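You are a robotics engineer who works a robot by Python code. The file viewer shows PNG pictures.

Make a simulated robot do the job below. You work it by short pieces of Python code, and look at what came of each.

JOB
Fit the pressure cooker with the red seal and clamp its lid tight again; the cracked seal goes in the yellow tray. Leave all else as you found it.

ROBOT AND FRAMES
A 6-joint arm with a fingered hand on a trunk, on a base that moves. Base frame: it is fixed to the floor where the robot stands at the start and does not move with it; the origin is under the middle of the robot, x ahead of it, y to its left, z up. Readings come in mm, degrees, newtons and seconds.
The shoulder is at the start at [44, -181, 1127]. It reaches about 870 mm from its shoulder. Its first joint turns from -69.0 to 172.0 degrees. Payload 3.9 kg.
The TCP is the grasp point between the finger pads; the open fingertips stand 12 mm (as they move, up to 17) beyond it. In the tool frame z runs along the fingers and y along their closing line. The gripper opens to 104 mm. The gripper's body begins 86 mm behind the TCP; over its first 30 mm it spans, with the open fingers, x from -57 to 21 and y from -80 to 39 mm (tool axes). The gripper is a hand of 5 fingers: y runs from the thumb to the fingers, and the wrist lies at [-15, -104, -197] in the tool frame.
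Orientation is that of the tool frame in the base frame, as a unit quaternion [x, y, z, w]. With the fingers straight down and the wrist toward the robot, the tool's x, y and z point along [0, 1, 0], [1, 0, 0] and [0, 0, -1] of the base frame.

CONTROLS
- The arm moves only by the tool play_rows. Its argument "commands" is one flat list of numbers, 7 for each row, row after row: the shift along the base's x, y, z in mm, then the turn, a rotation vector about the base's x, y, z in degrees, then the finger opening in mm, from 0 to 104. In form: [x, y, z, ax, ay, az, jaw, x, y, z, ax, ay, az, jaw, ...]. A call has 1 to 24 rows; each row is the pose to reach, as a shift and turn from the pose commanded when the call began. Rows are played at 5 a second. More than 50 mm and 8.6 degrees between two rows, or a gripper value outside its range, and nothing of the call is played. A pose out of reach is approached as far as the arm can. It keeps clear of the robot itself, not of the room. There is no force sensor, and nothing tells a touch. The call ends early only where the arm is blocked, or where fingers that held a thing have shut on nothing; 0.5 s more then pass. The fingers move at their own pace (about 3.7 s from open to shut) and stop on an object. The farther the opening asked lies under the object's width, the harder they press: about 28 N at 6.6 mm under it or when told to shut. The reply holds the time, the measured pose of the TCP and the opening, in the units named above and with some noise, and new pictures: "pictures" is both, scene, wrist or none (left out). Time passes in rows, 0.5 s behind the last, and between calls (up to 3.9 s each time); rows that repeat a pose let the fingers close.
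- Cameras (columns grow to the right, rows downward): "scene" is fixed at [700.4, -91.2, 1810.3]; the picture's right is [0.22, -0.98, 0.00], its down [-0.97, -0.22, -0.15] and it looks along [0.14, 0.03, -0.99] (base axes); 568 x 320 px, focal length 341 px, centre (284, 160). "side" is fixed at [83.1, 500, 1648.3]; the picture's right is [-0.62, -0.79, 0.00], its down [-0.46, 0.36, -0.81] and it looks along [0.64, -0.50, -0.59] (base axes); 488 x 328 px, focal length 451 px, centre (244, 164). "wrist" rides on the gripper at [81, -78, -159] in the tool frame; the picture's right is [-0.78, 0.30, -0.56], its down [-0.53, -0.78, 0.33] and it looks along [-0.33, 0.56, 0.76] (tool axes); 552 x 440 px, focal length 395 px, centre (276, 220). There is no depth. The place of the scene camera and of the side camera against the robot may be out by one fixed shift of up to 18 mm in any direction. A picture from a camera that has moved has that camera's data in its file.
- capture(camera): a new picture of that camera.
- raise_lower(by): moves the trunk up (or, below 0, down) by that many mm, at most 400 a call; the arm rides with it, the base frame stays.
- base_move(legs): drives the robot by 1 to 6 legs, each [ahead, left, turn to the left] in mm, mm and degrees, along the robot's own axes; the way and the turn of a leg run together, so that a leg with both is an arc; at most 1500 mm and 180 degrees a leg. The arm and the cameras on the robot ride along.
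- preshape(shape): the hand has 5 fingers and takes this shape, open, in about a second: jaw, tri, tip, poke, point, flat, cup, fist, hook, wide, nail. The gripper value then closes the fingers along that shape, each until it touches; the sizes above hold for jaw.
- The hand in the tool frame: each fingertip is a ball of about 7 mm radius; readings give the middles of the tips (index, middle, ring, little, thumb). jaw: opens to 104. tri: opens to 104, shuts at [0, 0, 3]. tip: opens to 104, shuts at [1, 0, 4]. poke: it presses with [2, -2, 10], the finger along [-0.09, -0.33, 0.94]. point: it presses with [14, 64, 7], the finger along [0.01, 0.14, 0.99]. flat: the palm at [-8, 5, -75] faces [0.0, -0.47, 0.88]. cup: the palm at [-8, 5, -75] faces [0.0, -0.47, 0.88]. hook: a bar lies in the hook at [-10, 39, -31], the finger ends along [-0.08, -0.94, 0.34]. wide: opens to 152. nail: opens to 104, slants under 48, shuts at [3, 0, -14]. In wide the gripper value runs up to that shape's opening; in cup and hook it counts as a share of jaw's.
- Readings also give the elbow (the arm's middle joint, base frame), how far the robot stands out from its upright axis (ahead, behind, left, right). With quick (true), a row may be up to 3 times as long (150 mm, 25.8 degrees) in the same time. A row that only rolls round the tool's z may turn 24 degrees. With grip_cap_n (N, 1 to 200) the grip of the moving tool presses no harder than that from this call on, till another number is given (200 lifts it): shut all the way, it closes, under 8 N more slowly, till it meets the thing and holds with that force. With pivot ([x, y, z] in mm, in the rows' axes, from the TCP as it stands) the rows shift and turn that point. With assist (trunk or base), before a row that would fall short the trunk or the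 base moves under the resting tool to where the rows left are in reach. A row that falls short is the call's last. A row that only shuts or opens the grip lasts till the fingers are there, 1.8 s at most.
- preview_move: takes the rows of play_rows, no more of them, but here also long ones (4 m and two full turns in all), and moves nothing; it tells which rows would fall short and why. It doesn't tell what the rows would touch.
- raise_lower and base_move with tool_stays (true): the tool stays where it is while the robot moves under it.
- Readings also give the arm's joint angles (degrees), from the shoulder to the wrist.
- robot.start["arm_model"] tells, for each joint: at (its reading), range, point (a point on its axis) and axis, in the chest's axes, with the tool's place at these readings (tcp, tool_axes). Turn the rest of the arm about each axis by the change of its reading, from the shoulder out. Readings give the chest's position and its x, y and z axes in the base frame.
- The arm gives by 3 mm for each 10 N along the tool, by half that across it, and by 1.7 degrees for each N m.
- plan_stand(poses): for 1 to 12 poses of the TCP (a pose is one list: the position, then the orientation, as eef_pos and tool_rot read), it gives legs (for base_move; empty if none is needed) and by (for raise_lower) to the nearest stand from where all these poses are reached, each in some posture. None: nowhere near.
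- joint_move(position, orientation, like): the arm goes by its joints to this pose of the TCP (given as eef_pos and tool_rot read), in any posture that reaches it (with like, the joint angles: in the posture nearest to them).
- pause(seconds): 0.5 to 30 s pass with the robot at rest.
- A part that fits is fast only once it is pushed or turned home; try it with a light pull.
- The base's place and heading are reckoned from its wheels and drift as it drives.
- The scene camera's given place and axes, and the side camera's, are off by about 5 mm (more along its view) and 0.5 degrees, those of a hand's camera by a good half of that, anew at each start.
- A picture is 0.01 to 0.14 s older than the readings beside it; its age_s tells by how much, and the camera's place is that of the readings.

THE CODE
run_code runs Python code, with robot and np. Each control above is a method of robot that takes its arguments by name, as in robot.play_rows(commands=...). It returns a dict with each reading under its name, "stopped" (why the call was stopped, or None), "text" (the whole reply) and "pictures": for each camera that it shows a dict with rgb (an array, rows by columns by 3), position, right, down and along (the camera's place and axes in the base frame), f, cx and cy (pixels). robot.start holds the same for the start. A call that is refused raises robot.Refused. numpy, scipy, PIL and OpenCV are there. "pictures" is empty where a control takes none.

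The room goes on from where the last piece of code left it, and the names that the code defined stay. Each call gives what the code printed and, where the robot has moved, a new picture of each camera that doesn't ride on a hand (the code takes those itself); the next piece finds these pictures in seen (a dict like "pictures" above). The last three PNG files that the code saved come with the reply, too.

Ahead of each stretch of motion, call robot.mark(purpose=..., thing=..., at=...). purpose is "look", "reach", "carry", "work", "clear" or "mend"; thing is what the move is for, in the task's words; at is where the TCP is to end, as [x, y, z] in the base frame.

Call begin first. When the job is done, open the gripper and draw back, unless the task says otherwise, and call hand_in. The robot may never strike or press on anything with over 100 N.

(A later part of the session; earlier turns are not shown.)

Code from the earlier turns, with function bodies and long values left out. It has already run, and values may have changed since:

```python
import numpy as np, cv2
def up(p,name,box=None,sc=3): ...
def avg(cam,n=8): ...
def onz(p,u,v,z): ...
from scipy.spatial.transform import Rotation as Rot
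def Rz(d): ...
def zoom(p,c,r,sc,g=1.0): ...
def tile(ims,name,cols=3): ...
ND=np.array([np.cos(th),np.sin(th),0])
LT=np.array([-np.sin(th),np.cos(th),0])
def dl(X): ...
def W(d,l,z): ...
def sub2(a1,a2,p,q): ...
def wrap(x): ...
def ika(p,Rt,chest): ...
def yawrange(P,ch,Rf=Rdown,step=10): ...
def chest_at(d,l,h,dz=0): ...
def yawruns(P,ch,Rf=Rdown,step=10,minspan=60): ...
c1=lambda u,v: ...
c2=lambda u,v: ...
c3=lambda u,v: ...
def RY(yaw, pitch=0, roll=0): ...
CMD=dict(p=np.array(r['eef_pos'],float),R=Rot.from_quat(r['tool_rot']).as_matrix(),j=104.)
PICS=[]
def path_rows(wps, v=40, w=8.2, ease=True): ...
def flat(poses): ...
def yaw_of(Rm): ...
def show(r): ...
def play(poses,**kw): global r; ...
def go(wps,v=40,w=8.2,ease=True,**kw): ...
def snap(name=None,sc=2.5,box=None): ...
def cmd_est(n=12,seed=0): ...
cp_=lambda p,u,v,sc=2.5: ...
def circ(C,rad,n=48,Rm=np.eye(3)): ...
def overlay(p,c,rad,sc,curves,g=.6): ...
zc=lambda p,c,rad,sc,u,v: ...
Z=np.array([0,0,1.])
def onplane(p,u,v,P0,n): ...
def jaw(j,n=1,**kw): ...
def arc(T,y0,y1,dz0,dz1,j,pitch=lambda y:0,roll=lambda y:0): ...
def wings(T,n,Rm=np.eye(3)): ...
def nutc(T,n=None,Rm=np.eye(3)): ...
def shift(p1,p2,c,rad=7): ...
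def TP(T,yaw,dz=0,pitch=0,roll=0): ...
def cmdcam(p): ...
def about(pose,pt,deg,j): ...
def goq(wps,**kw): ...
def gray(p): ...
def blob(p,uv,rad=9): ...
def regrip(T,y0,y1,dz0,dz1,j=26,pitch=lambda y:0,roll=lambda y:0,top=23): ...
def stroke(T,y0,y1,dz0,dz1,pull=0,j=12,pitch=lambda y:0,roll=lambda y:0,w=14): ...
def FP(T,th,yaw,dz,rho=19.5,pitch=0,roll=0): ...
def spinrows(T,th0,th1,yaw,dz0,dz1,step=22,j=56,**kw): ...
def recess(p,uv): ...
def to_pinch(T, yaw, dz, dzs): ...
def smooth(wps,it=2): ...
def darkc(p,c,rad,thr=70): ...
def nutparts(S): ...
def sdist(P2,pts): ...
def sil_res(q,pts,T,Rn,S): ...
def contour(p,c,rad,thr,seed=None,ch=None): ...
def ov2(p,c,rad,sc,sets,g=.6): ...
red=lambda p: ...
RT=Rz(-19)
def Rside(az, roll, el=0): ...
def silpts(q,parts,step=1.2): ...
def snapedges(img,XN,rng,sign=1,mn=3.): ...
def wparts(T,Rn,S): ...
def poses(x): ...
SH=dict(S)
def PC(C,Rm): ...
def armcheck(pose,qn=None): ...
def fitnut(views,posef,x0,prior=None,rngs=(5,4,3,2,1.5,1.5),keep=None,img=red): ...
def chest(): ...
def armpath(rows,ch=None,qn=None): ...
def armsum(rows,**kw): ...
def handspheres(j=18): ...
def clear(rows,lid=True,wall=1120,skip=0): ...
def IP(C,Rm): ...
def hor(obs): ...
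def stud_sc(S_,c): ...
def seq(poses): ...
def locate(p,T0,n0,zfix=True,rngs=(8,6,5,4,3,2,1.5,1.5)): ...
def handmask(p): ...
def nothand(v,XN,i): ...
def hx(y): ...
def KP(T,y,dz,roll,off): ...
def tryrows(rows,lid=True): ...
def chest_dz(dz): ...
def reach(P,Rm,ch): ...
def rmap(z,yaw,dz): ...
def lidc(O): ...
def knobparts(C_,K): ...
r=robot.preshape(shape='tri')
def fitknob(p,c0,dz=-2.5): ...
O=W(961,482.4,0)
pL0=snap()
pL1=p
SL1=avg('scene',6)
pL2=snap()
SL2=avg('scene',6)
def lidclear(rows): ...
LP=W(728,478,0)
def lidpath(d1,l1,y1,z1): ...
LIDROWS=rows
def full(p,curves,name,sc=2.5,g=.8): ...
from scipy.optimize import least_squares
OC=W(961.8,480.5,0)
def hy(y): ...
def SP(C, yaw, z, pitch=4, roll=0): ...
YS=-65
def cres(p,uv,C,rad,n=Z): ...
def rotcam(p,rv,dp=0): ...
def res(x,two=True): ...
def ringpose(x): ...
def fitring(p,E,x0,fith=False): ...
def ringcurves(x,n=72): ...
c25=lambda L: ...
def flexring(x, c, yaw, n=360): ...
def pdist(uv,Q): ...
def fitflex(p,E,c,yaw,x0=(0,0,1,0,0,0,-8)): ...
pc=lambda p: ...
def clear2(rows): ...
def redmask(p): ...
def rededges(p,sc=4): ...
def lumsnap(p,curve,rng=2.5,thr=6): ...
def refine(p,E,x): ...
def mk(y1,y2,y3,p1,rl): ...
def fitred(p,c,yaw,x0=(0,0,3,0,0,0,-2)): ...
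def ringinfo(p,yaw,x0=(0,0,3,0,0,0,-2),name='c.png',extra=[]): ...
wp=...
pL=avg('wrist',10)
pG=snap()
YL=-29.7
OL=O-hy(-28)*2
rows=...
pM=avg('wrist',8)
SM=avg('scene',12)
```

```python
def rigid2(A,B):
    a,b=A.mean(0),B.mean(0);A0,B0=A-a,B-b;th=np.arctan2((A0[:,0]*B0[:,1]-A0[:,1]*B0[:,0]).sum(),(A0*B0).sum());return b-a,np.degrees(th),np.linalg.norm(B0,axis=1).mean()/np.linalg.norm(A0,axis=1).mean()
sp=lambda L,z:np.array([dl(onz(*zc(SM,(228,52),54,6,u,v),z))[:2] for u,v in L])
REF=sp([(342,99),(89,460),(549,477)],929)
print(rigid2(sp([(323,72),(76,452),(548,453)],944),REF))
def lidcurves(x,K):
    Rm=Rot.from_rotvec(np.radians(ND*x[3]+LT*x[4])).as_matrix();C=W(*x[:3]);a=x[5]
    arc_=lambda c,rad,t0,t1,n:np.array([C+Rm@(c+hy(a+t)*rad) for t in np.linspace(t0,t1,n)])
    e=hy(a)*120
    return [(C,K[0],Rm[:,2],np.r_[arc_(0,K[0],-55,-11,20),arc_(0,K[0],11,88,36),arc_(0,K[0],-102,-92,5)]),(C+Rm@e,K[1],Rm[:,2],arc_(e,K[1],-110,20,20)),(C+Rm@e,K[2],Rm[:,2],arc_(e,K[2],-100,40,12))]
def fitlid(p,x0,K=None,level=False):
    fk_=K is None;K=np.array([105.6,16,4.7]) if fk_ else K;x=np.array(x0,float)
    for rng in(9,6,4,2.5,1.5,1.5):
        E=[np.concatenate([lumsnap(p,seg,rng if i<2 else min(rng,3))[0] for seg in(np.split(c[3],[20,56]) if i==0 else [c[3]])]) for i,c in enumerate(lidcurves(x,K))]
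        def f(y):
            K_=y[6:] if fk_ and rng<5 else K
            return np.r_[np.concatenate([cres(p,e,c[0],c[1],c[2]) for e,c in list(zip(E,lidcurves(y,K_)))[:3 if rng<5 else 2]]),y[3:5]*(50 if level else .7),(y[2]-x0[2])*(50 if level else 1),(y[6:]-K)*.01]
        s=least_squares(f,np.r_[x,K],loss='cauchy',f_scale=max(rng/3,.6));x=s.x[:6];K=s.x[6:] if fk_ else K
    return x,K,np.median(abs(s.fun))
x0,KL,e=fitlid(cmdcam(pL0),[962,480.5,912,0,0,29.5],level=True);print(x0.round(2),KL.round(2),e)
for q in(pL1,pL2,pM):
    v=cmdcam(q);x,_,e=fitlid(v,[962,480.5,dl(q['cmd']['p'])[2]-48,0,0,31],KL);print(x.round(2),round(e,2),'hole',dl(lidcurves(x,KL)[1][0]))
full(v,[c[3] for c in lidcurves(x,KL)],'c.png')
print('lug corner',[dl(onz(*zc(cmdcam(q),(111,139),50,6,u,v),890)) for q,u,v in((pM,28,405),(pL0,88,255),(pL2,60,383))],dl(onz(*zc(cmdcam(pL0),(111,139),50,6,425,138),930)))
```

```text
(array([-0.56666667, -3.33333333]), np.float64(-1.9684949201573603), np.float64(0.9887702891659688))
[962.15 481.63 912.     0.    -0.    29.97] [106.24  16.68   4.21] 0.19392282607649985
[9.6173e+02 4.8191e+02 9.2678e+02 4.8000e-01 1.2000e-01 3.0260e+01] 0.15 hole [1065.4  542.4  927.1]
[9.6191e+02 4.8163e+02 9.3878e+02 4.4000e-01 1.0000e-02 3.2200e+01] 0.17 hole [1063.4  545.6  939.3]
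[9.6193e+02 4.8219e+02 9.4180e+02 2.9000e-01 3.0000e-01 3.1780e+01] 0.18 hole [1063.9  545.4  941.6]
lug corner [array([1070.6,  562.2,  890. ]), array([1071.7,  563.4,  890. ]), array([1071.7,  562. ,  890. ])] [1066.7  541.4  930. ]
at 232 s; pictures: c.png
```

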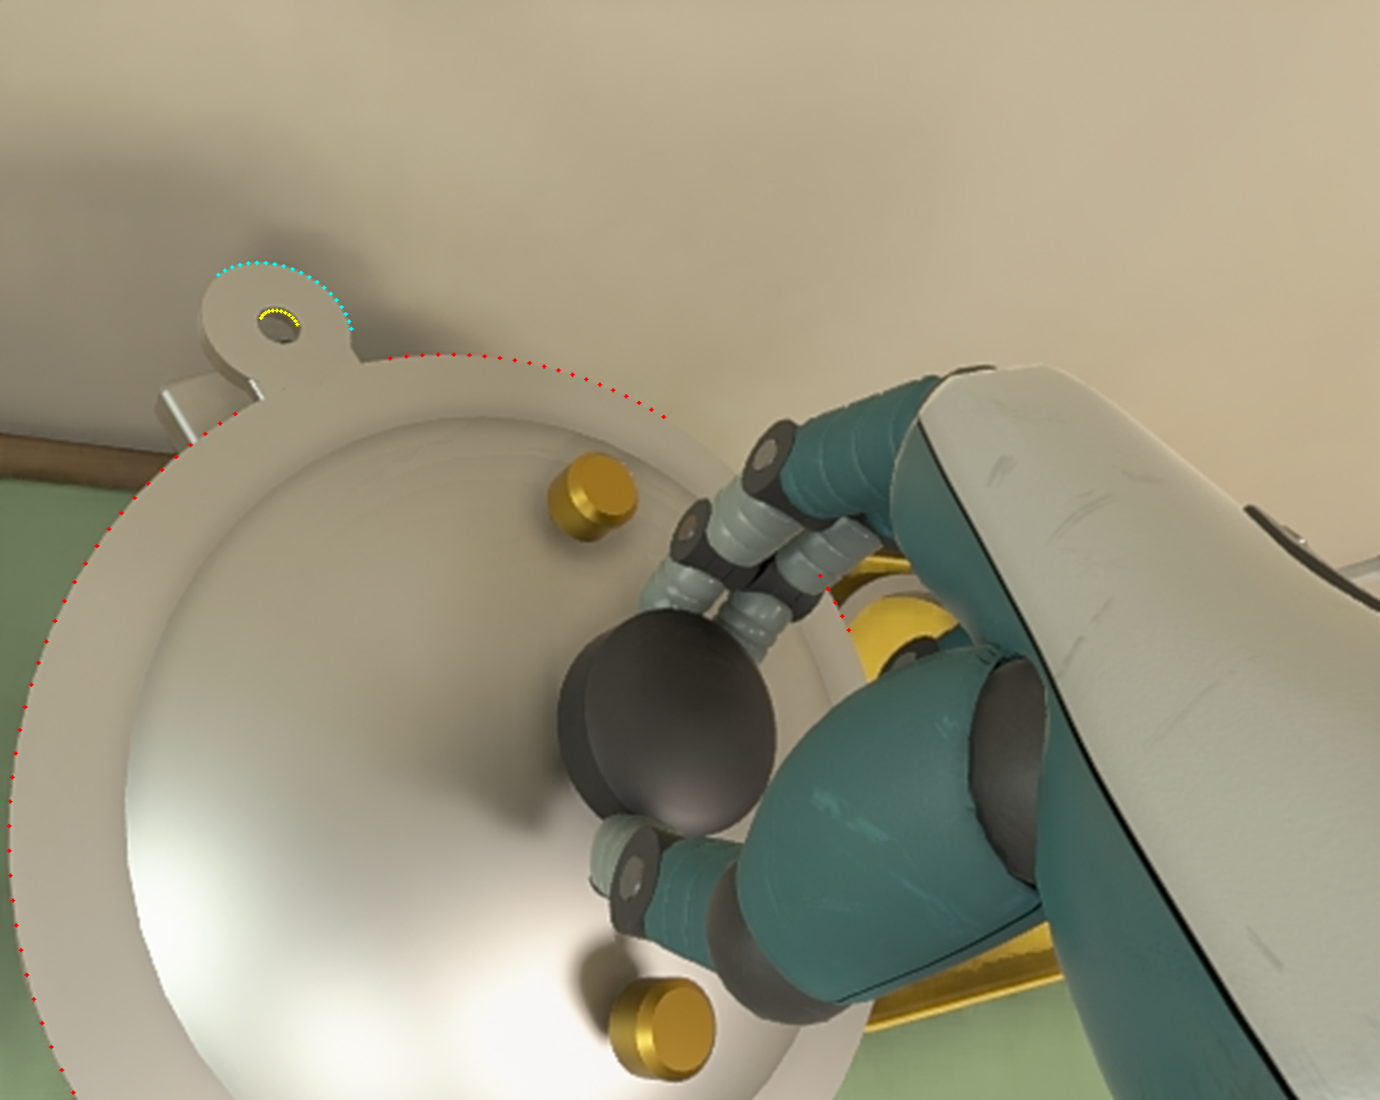

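```python
YL=-31.8;OL=OL+W(-.7,-2.2,0)
play([(OL+Z*986,RY(YL),0),(OL+Z*982.5,RY(YL),0)])
def lidlook():
    global pM,SM
    pM=avg('wrist',8);pM['cmd']=dict(CMD);SM=avg('scene',12)
    tile([zoom(q,(111,139),50,6,.8) for q in(pM,pL1,pL0)],'b.png',3)
    tile([zoom(q,(228,52),54,6,.8) for q in(SM,SL1)],'a.png',2)
    v=cmdcam(pM);x,_,e=fitlid(v,[*dl(CMD['p']+hy(YL)*2.7)[:2],CMD['p'][2]-48,0,0,YL+61.5],KL);print(x.round(2),round(e,2),'hole',dl(lidcurves(x,KL)[1][0]))
lidlook()
```

```text
t 233.0 stopped None cmd [958.5 481.1 982.5] yaw -31.8 err [-0.1  1.   1. ] [-0.   0.1 -0.2] open 34.0
   q [33.4, 24.3, 0.0, 88.7, -9.0, -99.9, 50.6] elbow [ 604.8  452.1 1022.8] trunk [-366.0, 91.0] tips [8.5, 28.1, 2.6] [-0.5, -23.3, 0.9]
[ 9.6162e+02  4.8081e+02  9.3424e+02  1.2300e+00 -2.8000e-01  2.9350e+01] 0.18 hole [1066.2  539.6  936. ]
at 233 s; pictures: scene, side, b.png, a.png
```

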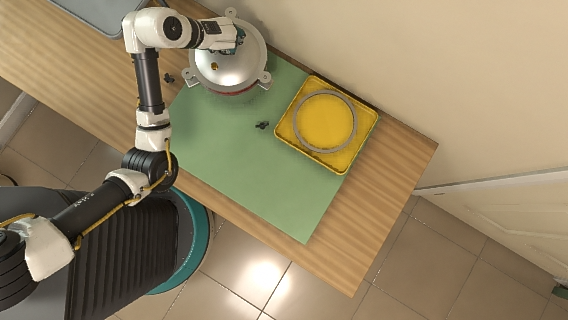

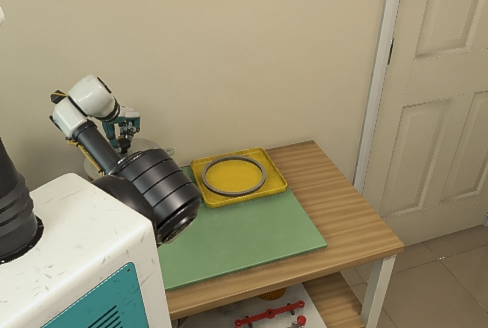

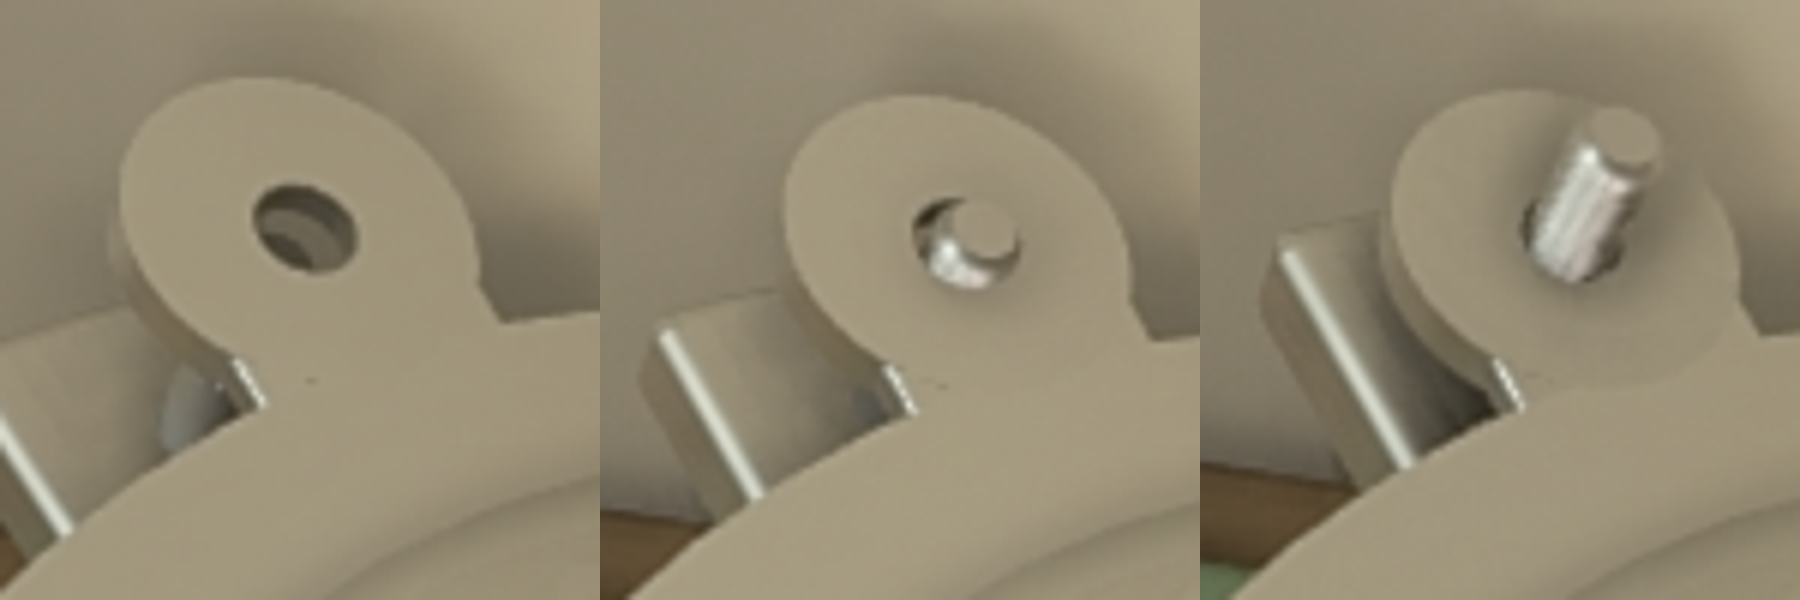

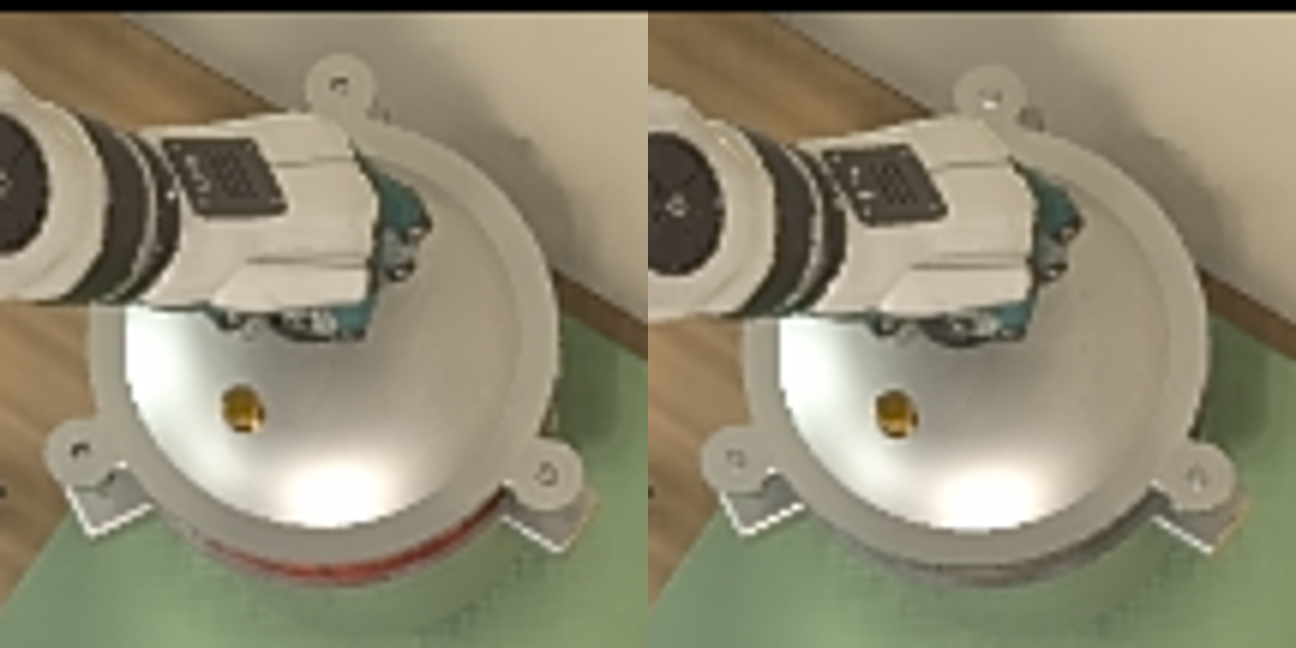

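```python
def earshift(Sa,Sb,c,rad=5.2):
    # shift of the ear disc between two scene pictures, by its outline
    return
tile([zoom(q,c,12,25,.9) for q in(SM,SL1) for c in((230,13),(188,73),(265,76))],'a.png',3)
now=np.array([sp([uv],929+dz)[0] for uv,dz in(((339,87),9.5),((81,452),8.5),((547,474),5.5))]);print(REF-now,rigid2(now,REF))
```

```text
[[-0.1  0. ]
 [ 0.5 -1.2]
 [ 1.   0. ]] (array([ 0.46666667, -0.4       ]), np.float64(0.2897194976375725), np.float64(0.9968406040621449))
at 233 s; pictures: a.png
```

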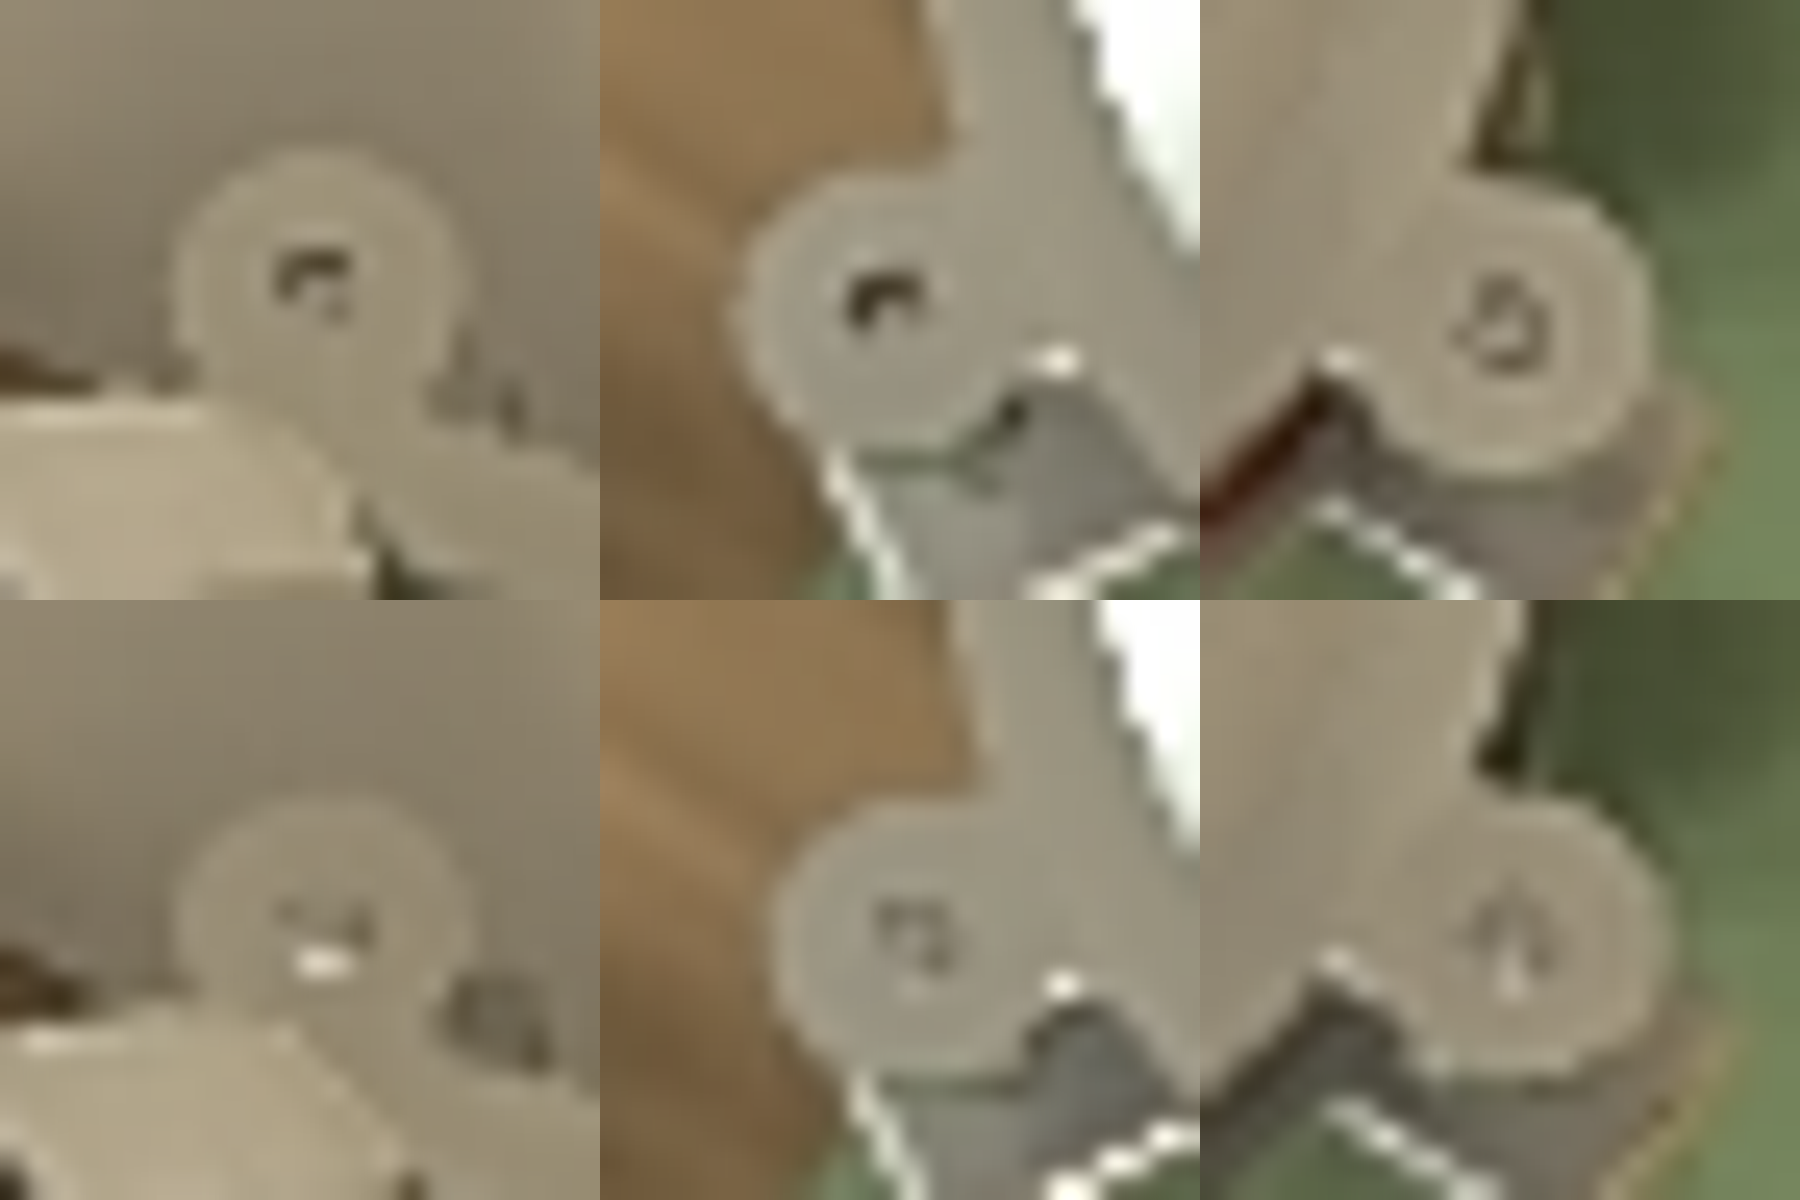

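```python
YL=-31.25
play([(OL+Z*981.5,RY(YL),0),(OL+Z*978.5,RY(YL),0),(OL+Z*975,RY(YL),0)]);lidlook()
```

```text
t 234.0 stopped None cmd [958.5 481.1 975. ] yaw -31.2 err [ 0.4 -0.  -1.1] [ 0.1  0.1 -0.6] open 33.9
   q [32.8, 24.2, 0.0, 88.1, -9.0, -98.7, 51.0] elbow [ 601.7  452.  1020.9] trunk [-366.0, 91.0] tips [8.5, 28.1, 2.6] [-0.5, -23.3, 0.9]
[9.6126e+02 4.8057e+02 9.2682e+02 8.9000e-01 8.0000e-02 3.0300e+01] 0.18 hole [1064.9  541.1  927.6]
at 234 s; pictures: scene, side, b.png, a.png
```

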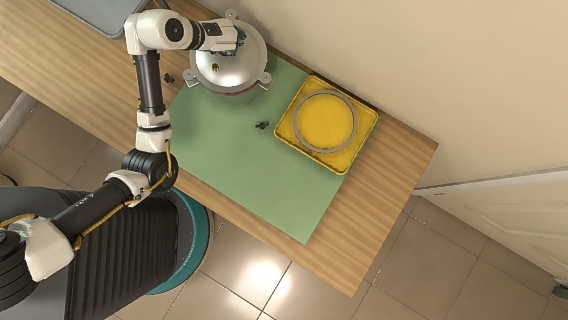

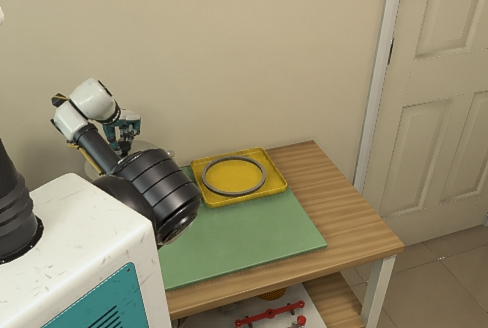

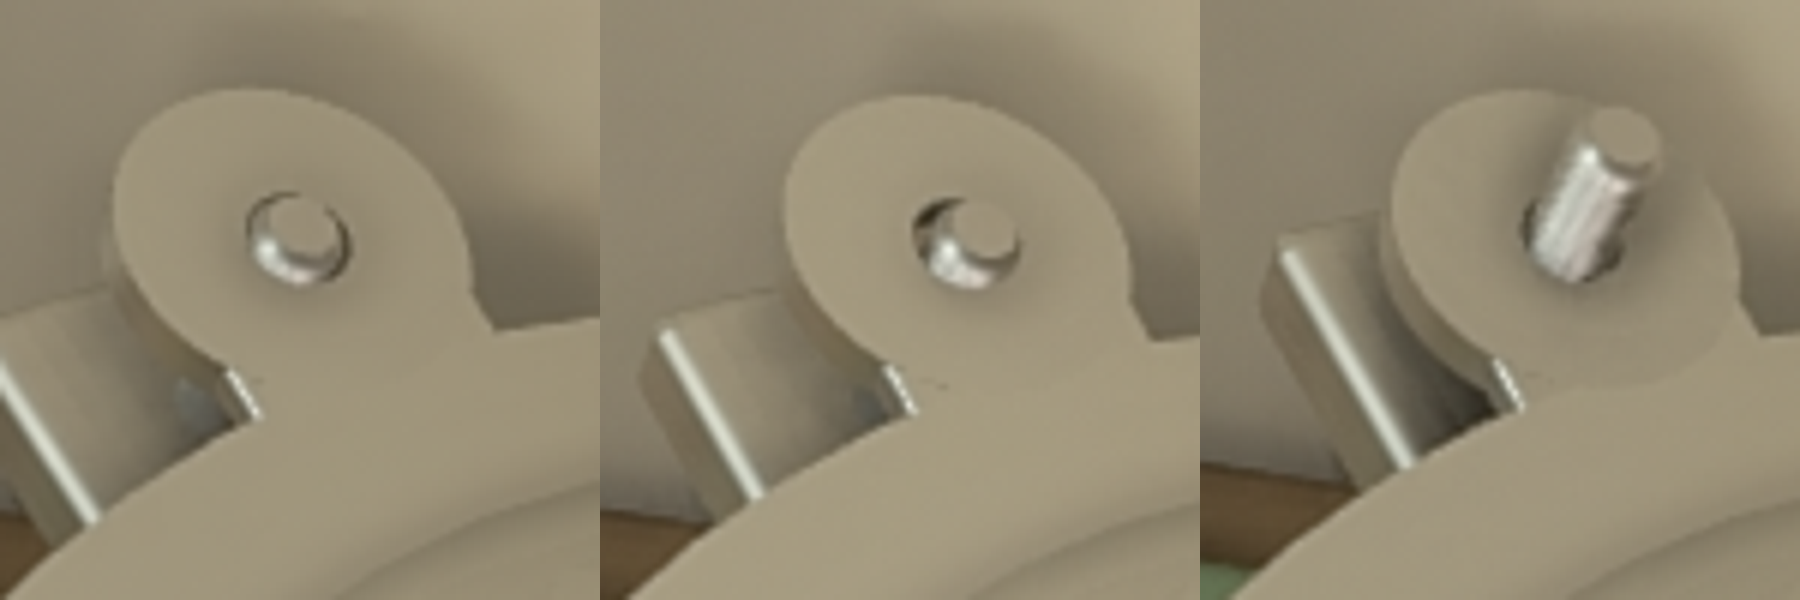

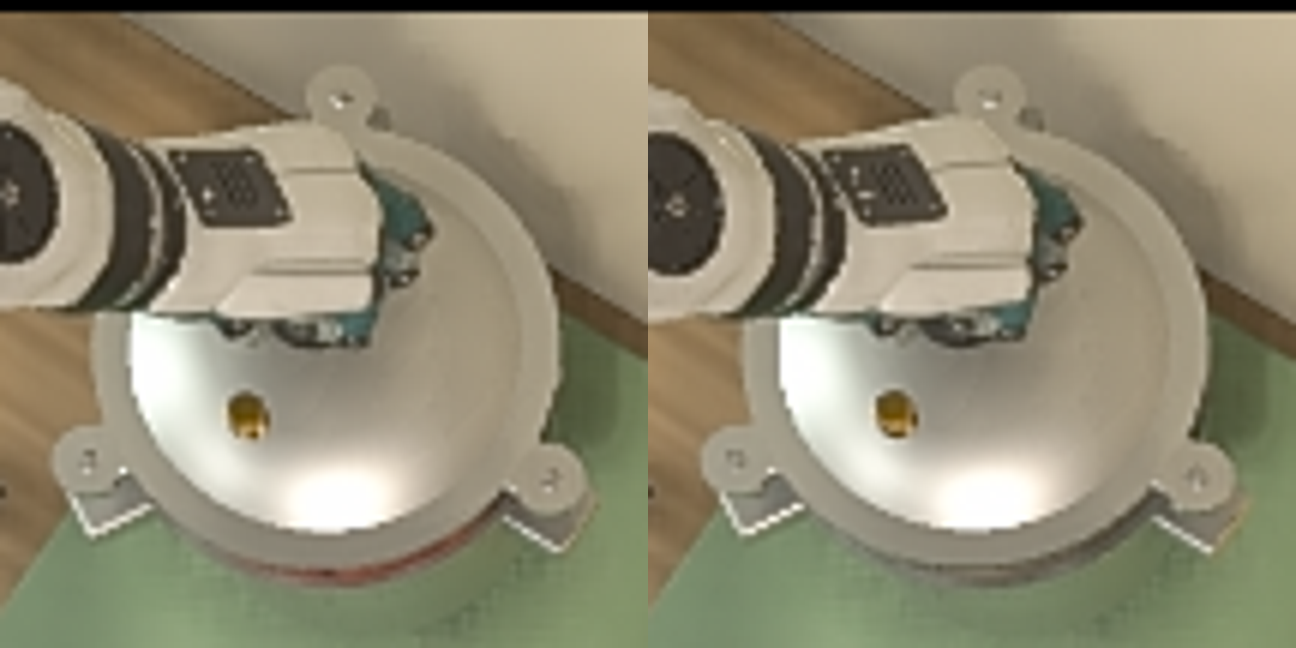

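```python
play([(OL+Z*z,RY(YL),0) for z in(971,965,960,957.5)]);lidlook()
```

```text
t 235.0 stopped None cmd [958.5 481.1 957.5] yaw -31.2 err [-0.4  1.1  3.1] [-0.3 -0.5 -0.4] open 33.9
   q [31.0, 23.9, 0.0, 87.5, -9.3, -96.1, 52.0] elbow [ 597.5  448.3 1015.9] trunk [-366.0, 91.0] tips [9.4, 27.2, 3.9] [-1.2, -22.7, 2.7]
[9.6060e+02 4.8027e+02 9.0921e+02 1.5000e-01 2.5000e-01 3.0120e+01] 0.17 hole [1064.4  540.5  908.9]
at 235 s; pictures: scene, side, b.png, a.png
```

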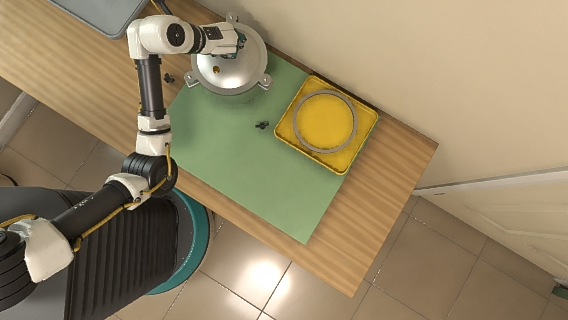

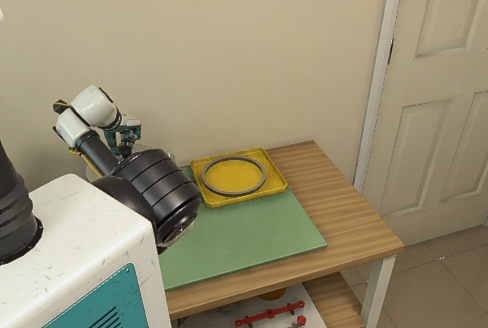

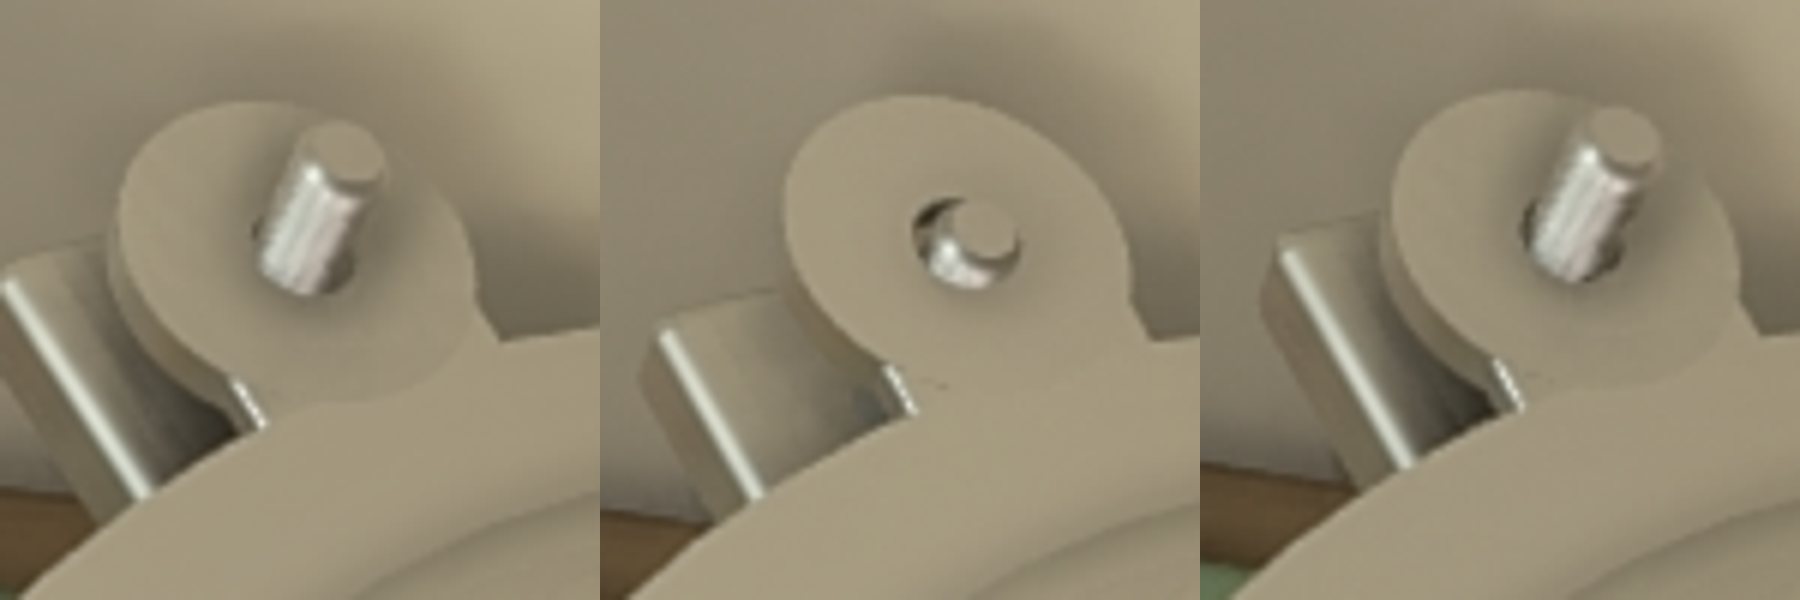

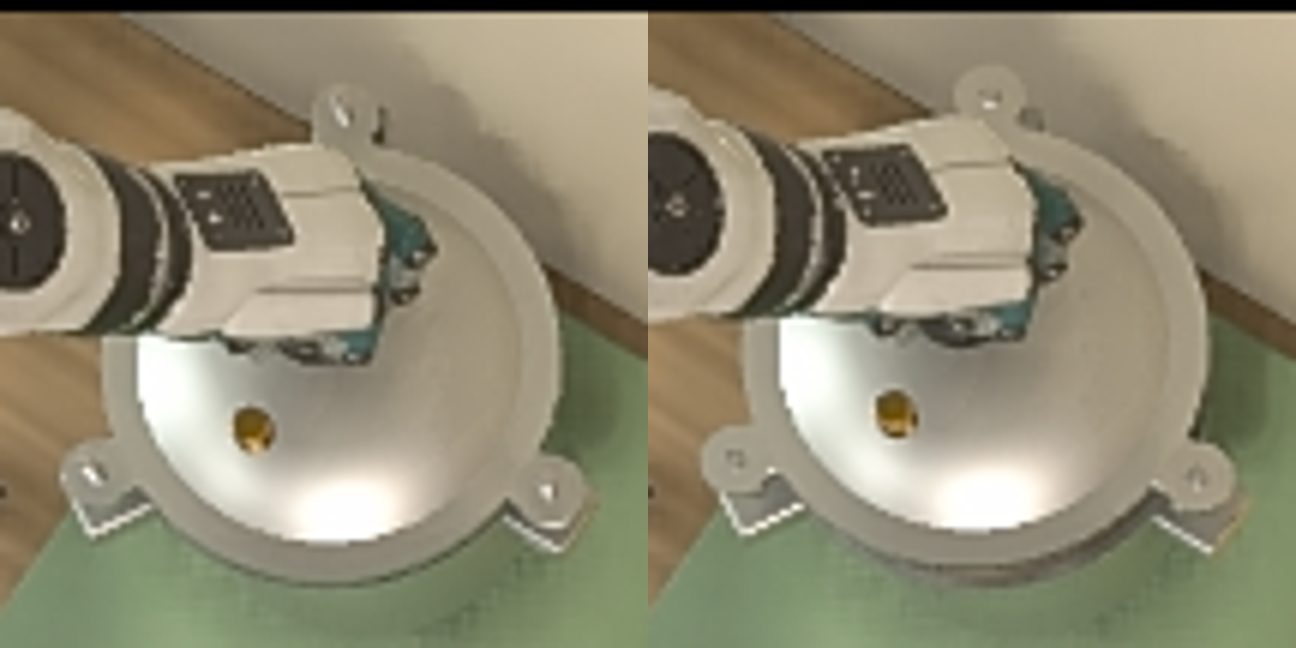

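```python
robot.mark(purpose='clear',thing='lid',at=(OL+Z*1000).tolist())
play([(OL+Z*960,RY(YL),0),(OL+Z*960.5,RY(YL),58),(OL+Z*970,RY(YL),58),(OL+Z*988,RY(YL+2),58),(OL+W(3,12,1000),RY(YL+5),58)])
r=robot.preshape(shape='tip');CMD['j']=104;show(r)
NA=W(984.6,663.7,777.6)
robot.mark(purpose='reach',thing='far wing nut',at=TP(NA,5,-2)[0].tolist())
wp=[(W(985,620,995),RY(-10),32),(W(993,672,950),RY(2),32),(*TP(NA+W(2,3,0),5,70),32,30),(*TP(NA,5,26),32,18)]
rows=path_rows(smooth(wp));tryrows(rows);tryrows([(*TP(NA,5,-2),32)])
```

```text
t 237.5 stopped None cmd [ 961.5  493.1 1000. ] yaw -26.2 err [-0.9  1.3 -0.1] [-0.1 -0.1 -0.4] open 57.7
   q [35.1, 24.0, 0.0, 89.9, -7.5, -99.9, 45.7] elbow [ 610.5  458.4 1025.5] trunk [-366.0, 91.0] tips [9.2, 35.6, 3.8] [-0.1, -36.6, 3.8]
t 238.4 stopped None cmd [ 961.5  493.1 1000. ] yaw -26.2 err [-0.8  1.4 -0.1] [-0.1 -0.1 -0.4] open 94.9
   q [35.1, 24.0, 0.0, 89.8, -7.5, -99.8, 45.8] elbow [ 610.5  458.4 1025.5] trunk [-366.0, 91.0] tips [-0.4, 55.2, 4.5] [0.4, -58.3, 1.7]
13 {'pot': (22, 23), 'wall': (84, 2), 'floor': (29, 0), 'dome': (24, 0), 'lugs': (63, 25)} maxerr 0.0 q [39, 6, 0, 50, -11, -54, 28] elbow [ 585.  556. 1021.] fore [855. 692. 981.] wrist [882. 639. 998.] minq5 54 dq [3. 5. 0. 5. 3. 6. 4.] q2max 22.0 every row is in reach
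fingertips at the last pose, as now be
Traceback (most recent call last):
  File "code127", line 7, in <module>
    rows=path_rows(smooth(wp));tryrows(rows);tryrows([(*TP(NA,5,-2),32)])
                                             ~~~~~~~^^^^^^^^^^^^^^^^^^^^^
  File "code72", line 3, in tryrows
    o=armpath(rows);print(len(rows),clear(rows,lid),armsum(rows),'dq',np.abs(np.diff([v[0] for v in o],axis=0)).max(0).round(),'q2max',max(v[0][1] for v in o).round(),robot.preview_move(commands=flat(rows[:24]))['text'][:60])
                                                                      ~~~~~~~~~~~~~~~~~~~~~~~~~~~~~~~~~~~~~~~~~~~~~^^^
ValueError: zero-size array to reduction operation maximum which has no identity
at 239 s; pictures: scene, side
```

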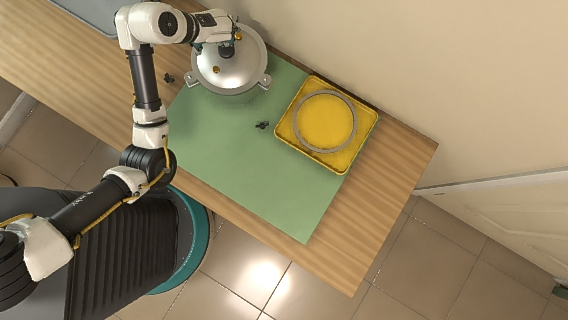

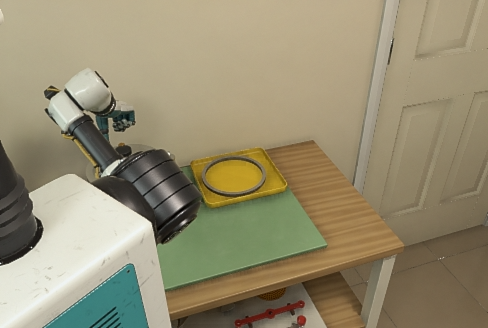

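```python
print(clear([(*TP(NA,5,-2),32)]))
play(rows);p=snap('c.png');x,ims=locate(p,NA,-9);ims[0].save('b.png')
```

```text
{'pot': (22, 23), 'wall': (91, 2), 'floor': (1, 0), 'dome': (51, 23), 'lugs': (47, 26)}
t 243.6 stopped None cmd [984.9 663.4 800.7] yaw 5.0 err [0.8 0.9 0.2] [ 0.1 -0.3 -0.6] open 32.1
   q [38.1, 6.1, 0.0, 52.2, -12.0, -55.1, 28.6] elbow [ 578.9  557.6 1016.7] trunk [-366.0, 91.0] tips [0.4, 22.4, 4.3] [-0.1, -23.2, 3.1]
pic 85 cam in cmd tool [  81.5  -77.4 -157.1] [-0.3362  0.5571  0.7594] [-0.7813  0.2851 -0.5551]
fit [984.0, 663.7, 777.6, -8.4] n [175] med 0.11
   by reported camera [983.5 665.6 777.6]
at 244 s; pictures: scene, side, c.png, b.png
```

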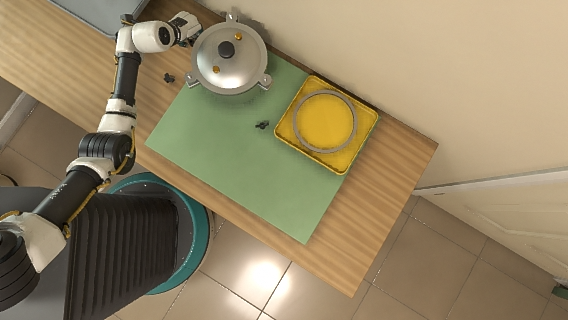

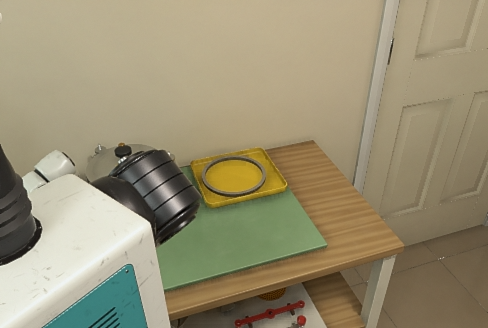

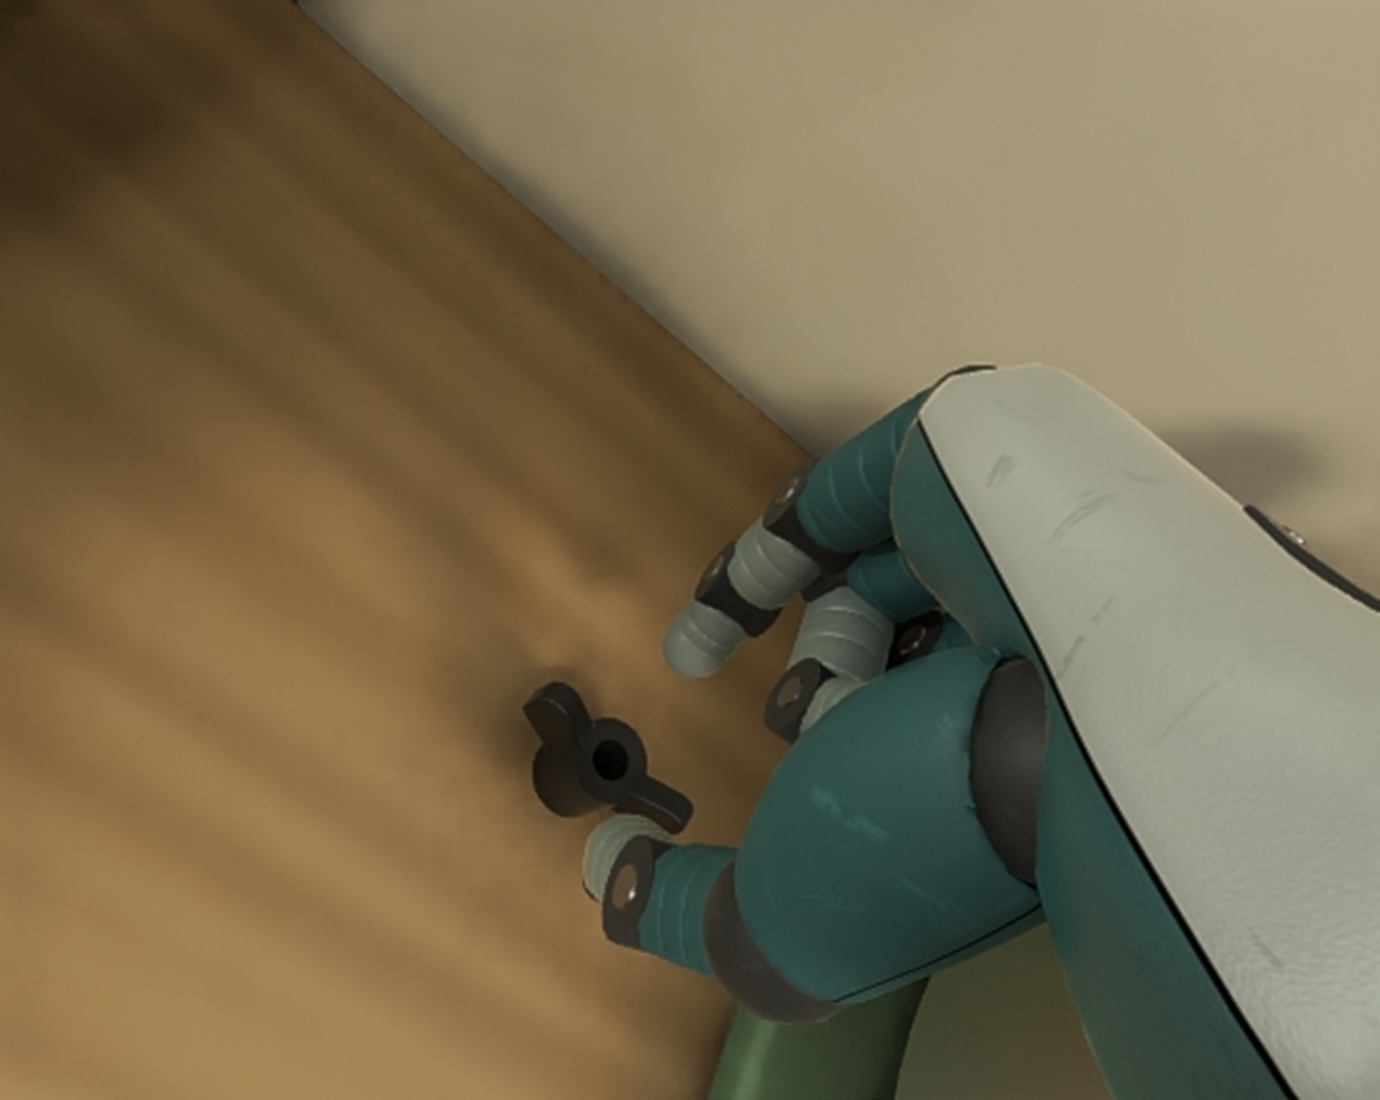

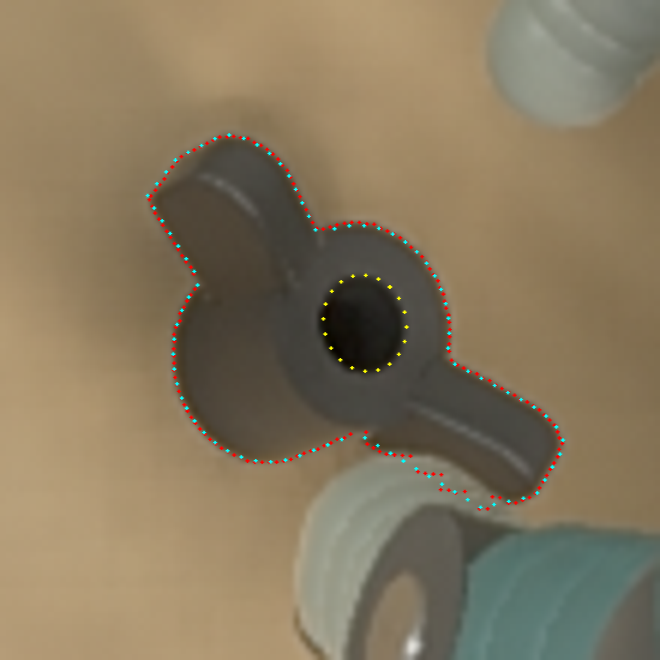

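```python
NA=W(984.0,663.7,777.6)
go([(*TP(NA,3,6),32,12),(*TP(NA,3,-2),32,6)])
jaw(0,3,grip_cap_n=12)
def held(p,T0,n0,tilt=(0,0),rngs=(6,5,4,3,2,1.5,1.5),pz=1.):
    v=cmdcam(p);pose=lambda x,i:(W(*x[:3]),Rot.from_rotvec(np.radians(ND*x[4]+LT*x[5])).as_matrix()@RT@Rz(x[3]))
    x,ims=fitnut([v],pose,[*dl(T0),n0,*tilt],prior=[.02,.02,pz,.03,.05,.05],rngs=rngs,keep=nothand)
    T,Rn=pose(x,0);c=p['cmd'];B=T-Rn[:,2]*SH['h']
    print('   base',dl(B),'in tool: top',(c['R'].T@(T-c['p'])).round(1),'base',(c['R'].T@(B-c['p'])).round(1))
    return x,ims,(c['R'].T@(T-c['p']),c['R'].T@Rn)
p=snap('c.png');x,ims,H0=held(p,NA,-8);ims[0].save('b.png')
```

```text
t 244.9 stopped None cmd [984.3 663.4 772.7] yaw 3.0 err [-0.1  0.9  0.7] [ 0.   0.  -0.4] open 32.1
   q [39.0, 5.5, 0.0, 45.2, -14.9, -50.0, 33.0] elbow [ 583.5  562.8 1019.5] trunk [-366.0, 91.0] tips [0.4, 22.4, 4.3] [-0.1, -23.2, 3.1]
t 247.1 stopped None cmd [984.3 663.4 772.7] yaw 3.0 err [-0.   1.   0.9] [ 0.   0.  -0.4] open 11.6
   q [38.9, 5.5, 0.0, 45.3, -14.9, -50.1, 32.9] elbow [ 583.5  562.8 1019.5] trunk [-366.0, 91.0] tips [1.5, 10.1, 4.0] [-0.1, -16.5, 2.4]
pic 86 cam in cmd tool [  80.4  -79.2 -159.9] [-0.3349  0.5536  0.7625] [-0.7799  0.2913 -0.554 ]
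fit [981.3, 663.6, 777.4, -11.7, 0.0, 1.5] n [134] med 0.1
   base [980.8 663.6 758.6] in tool: top [ 0.3 -3.  -4.7] base [ 0.3 -3.5 14.1]
at 247 s; pictures: scene, side, c.png, b.png
```

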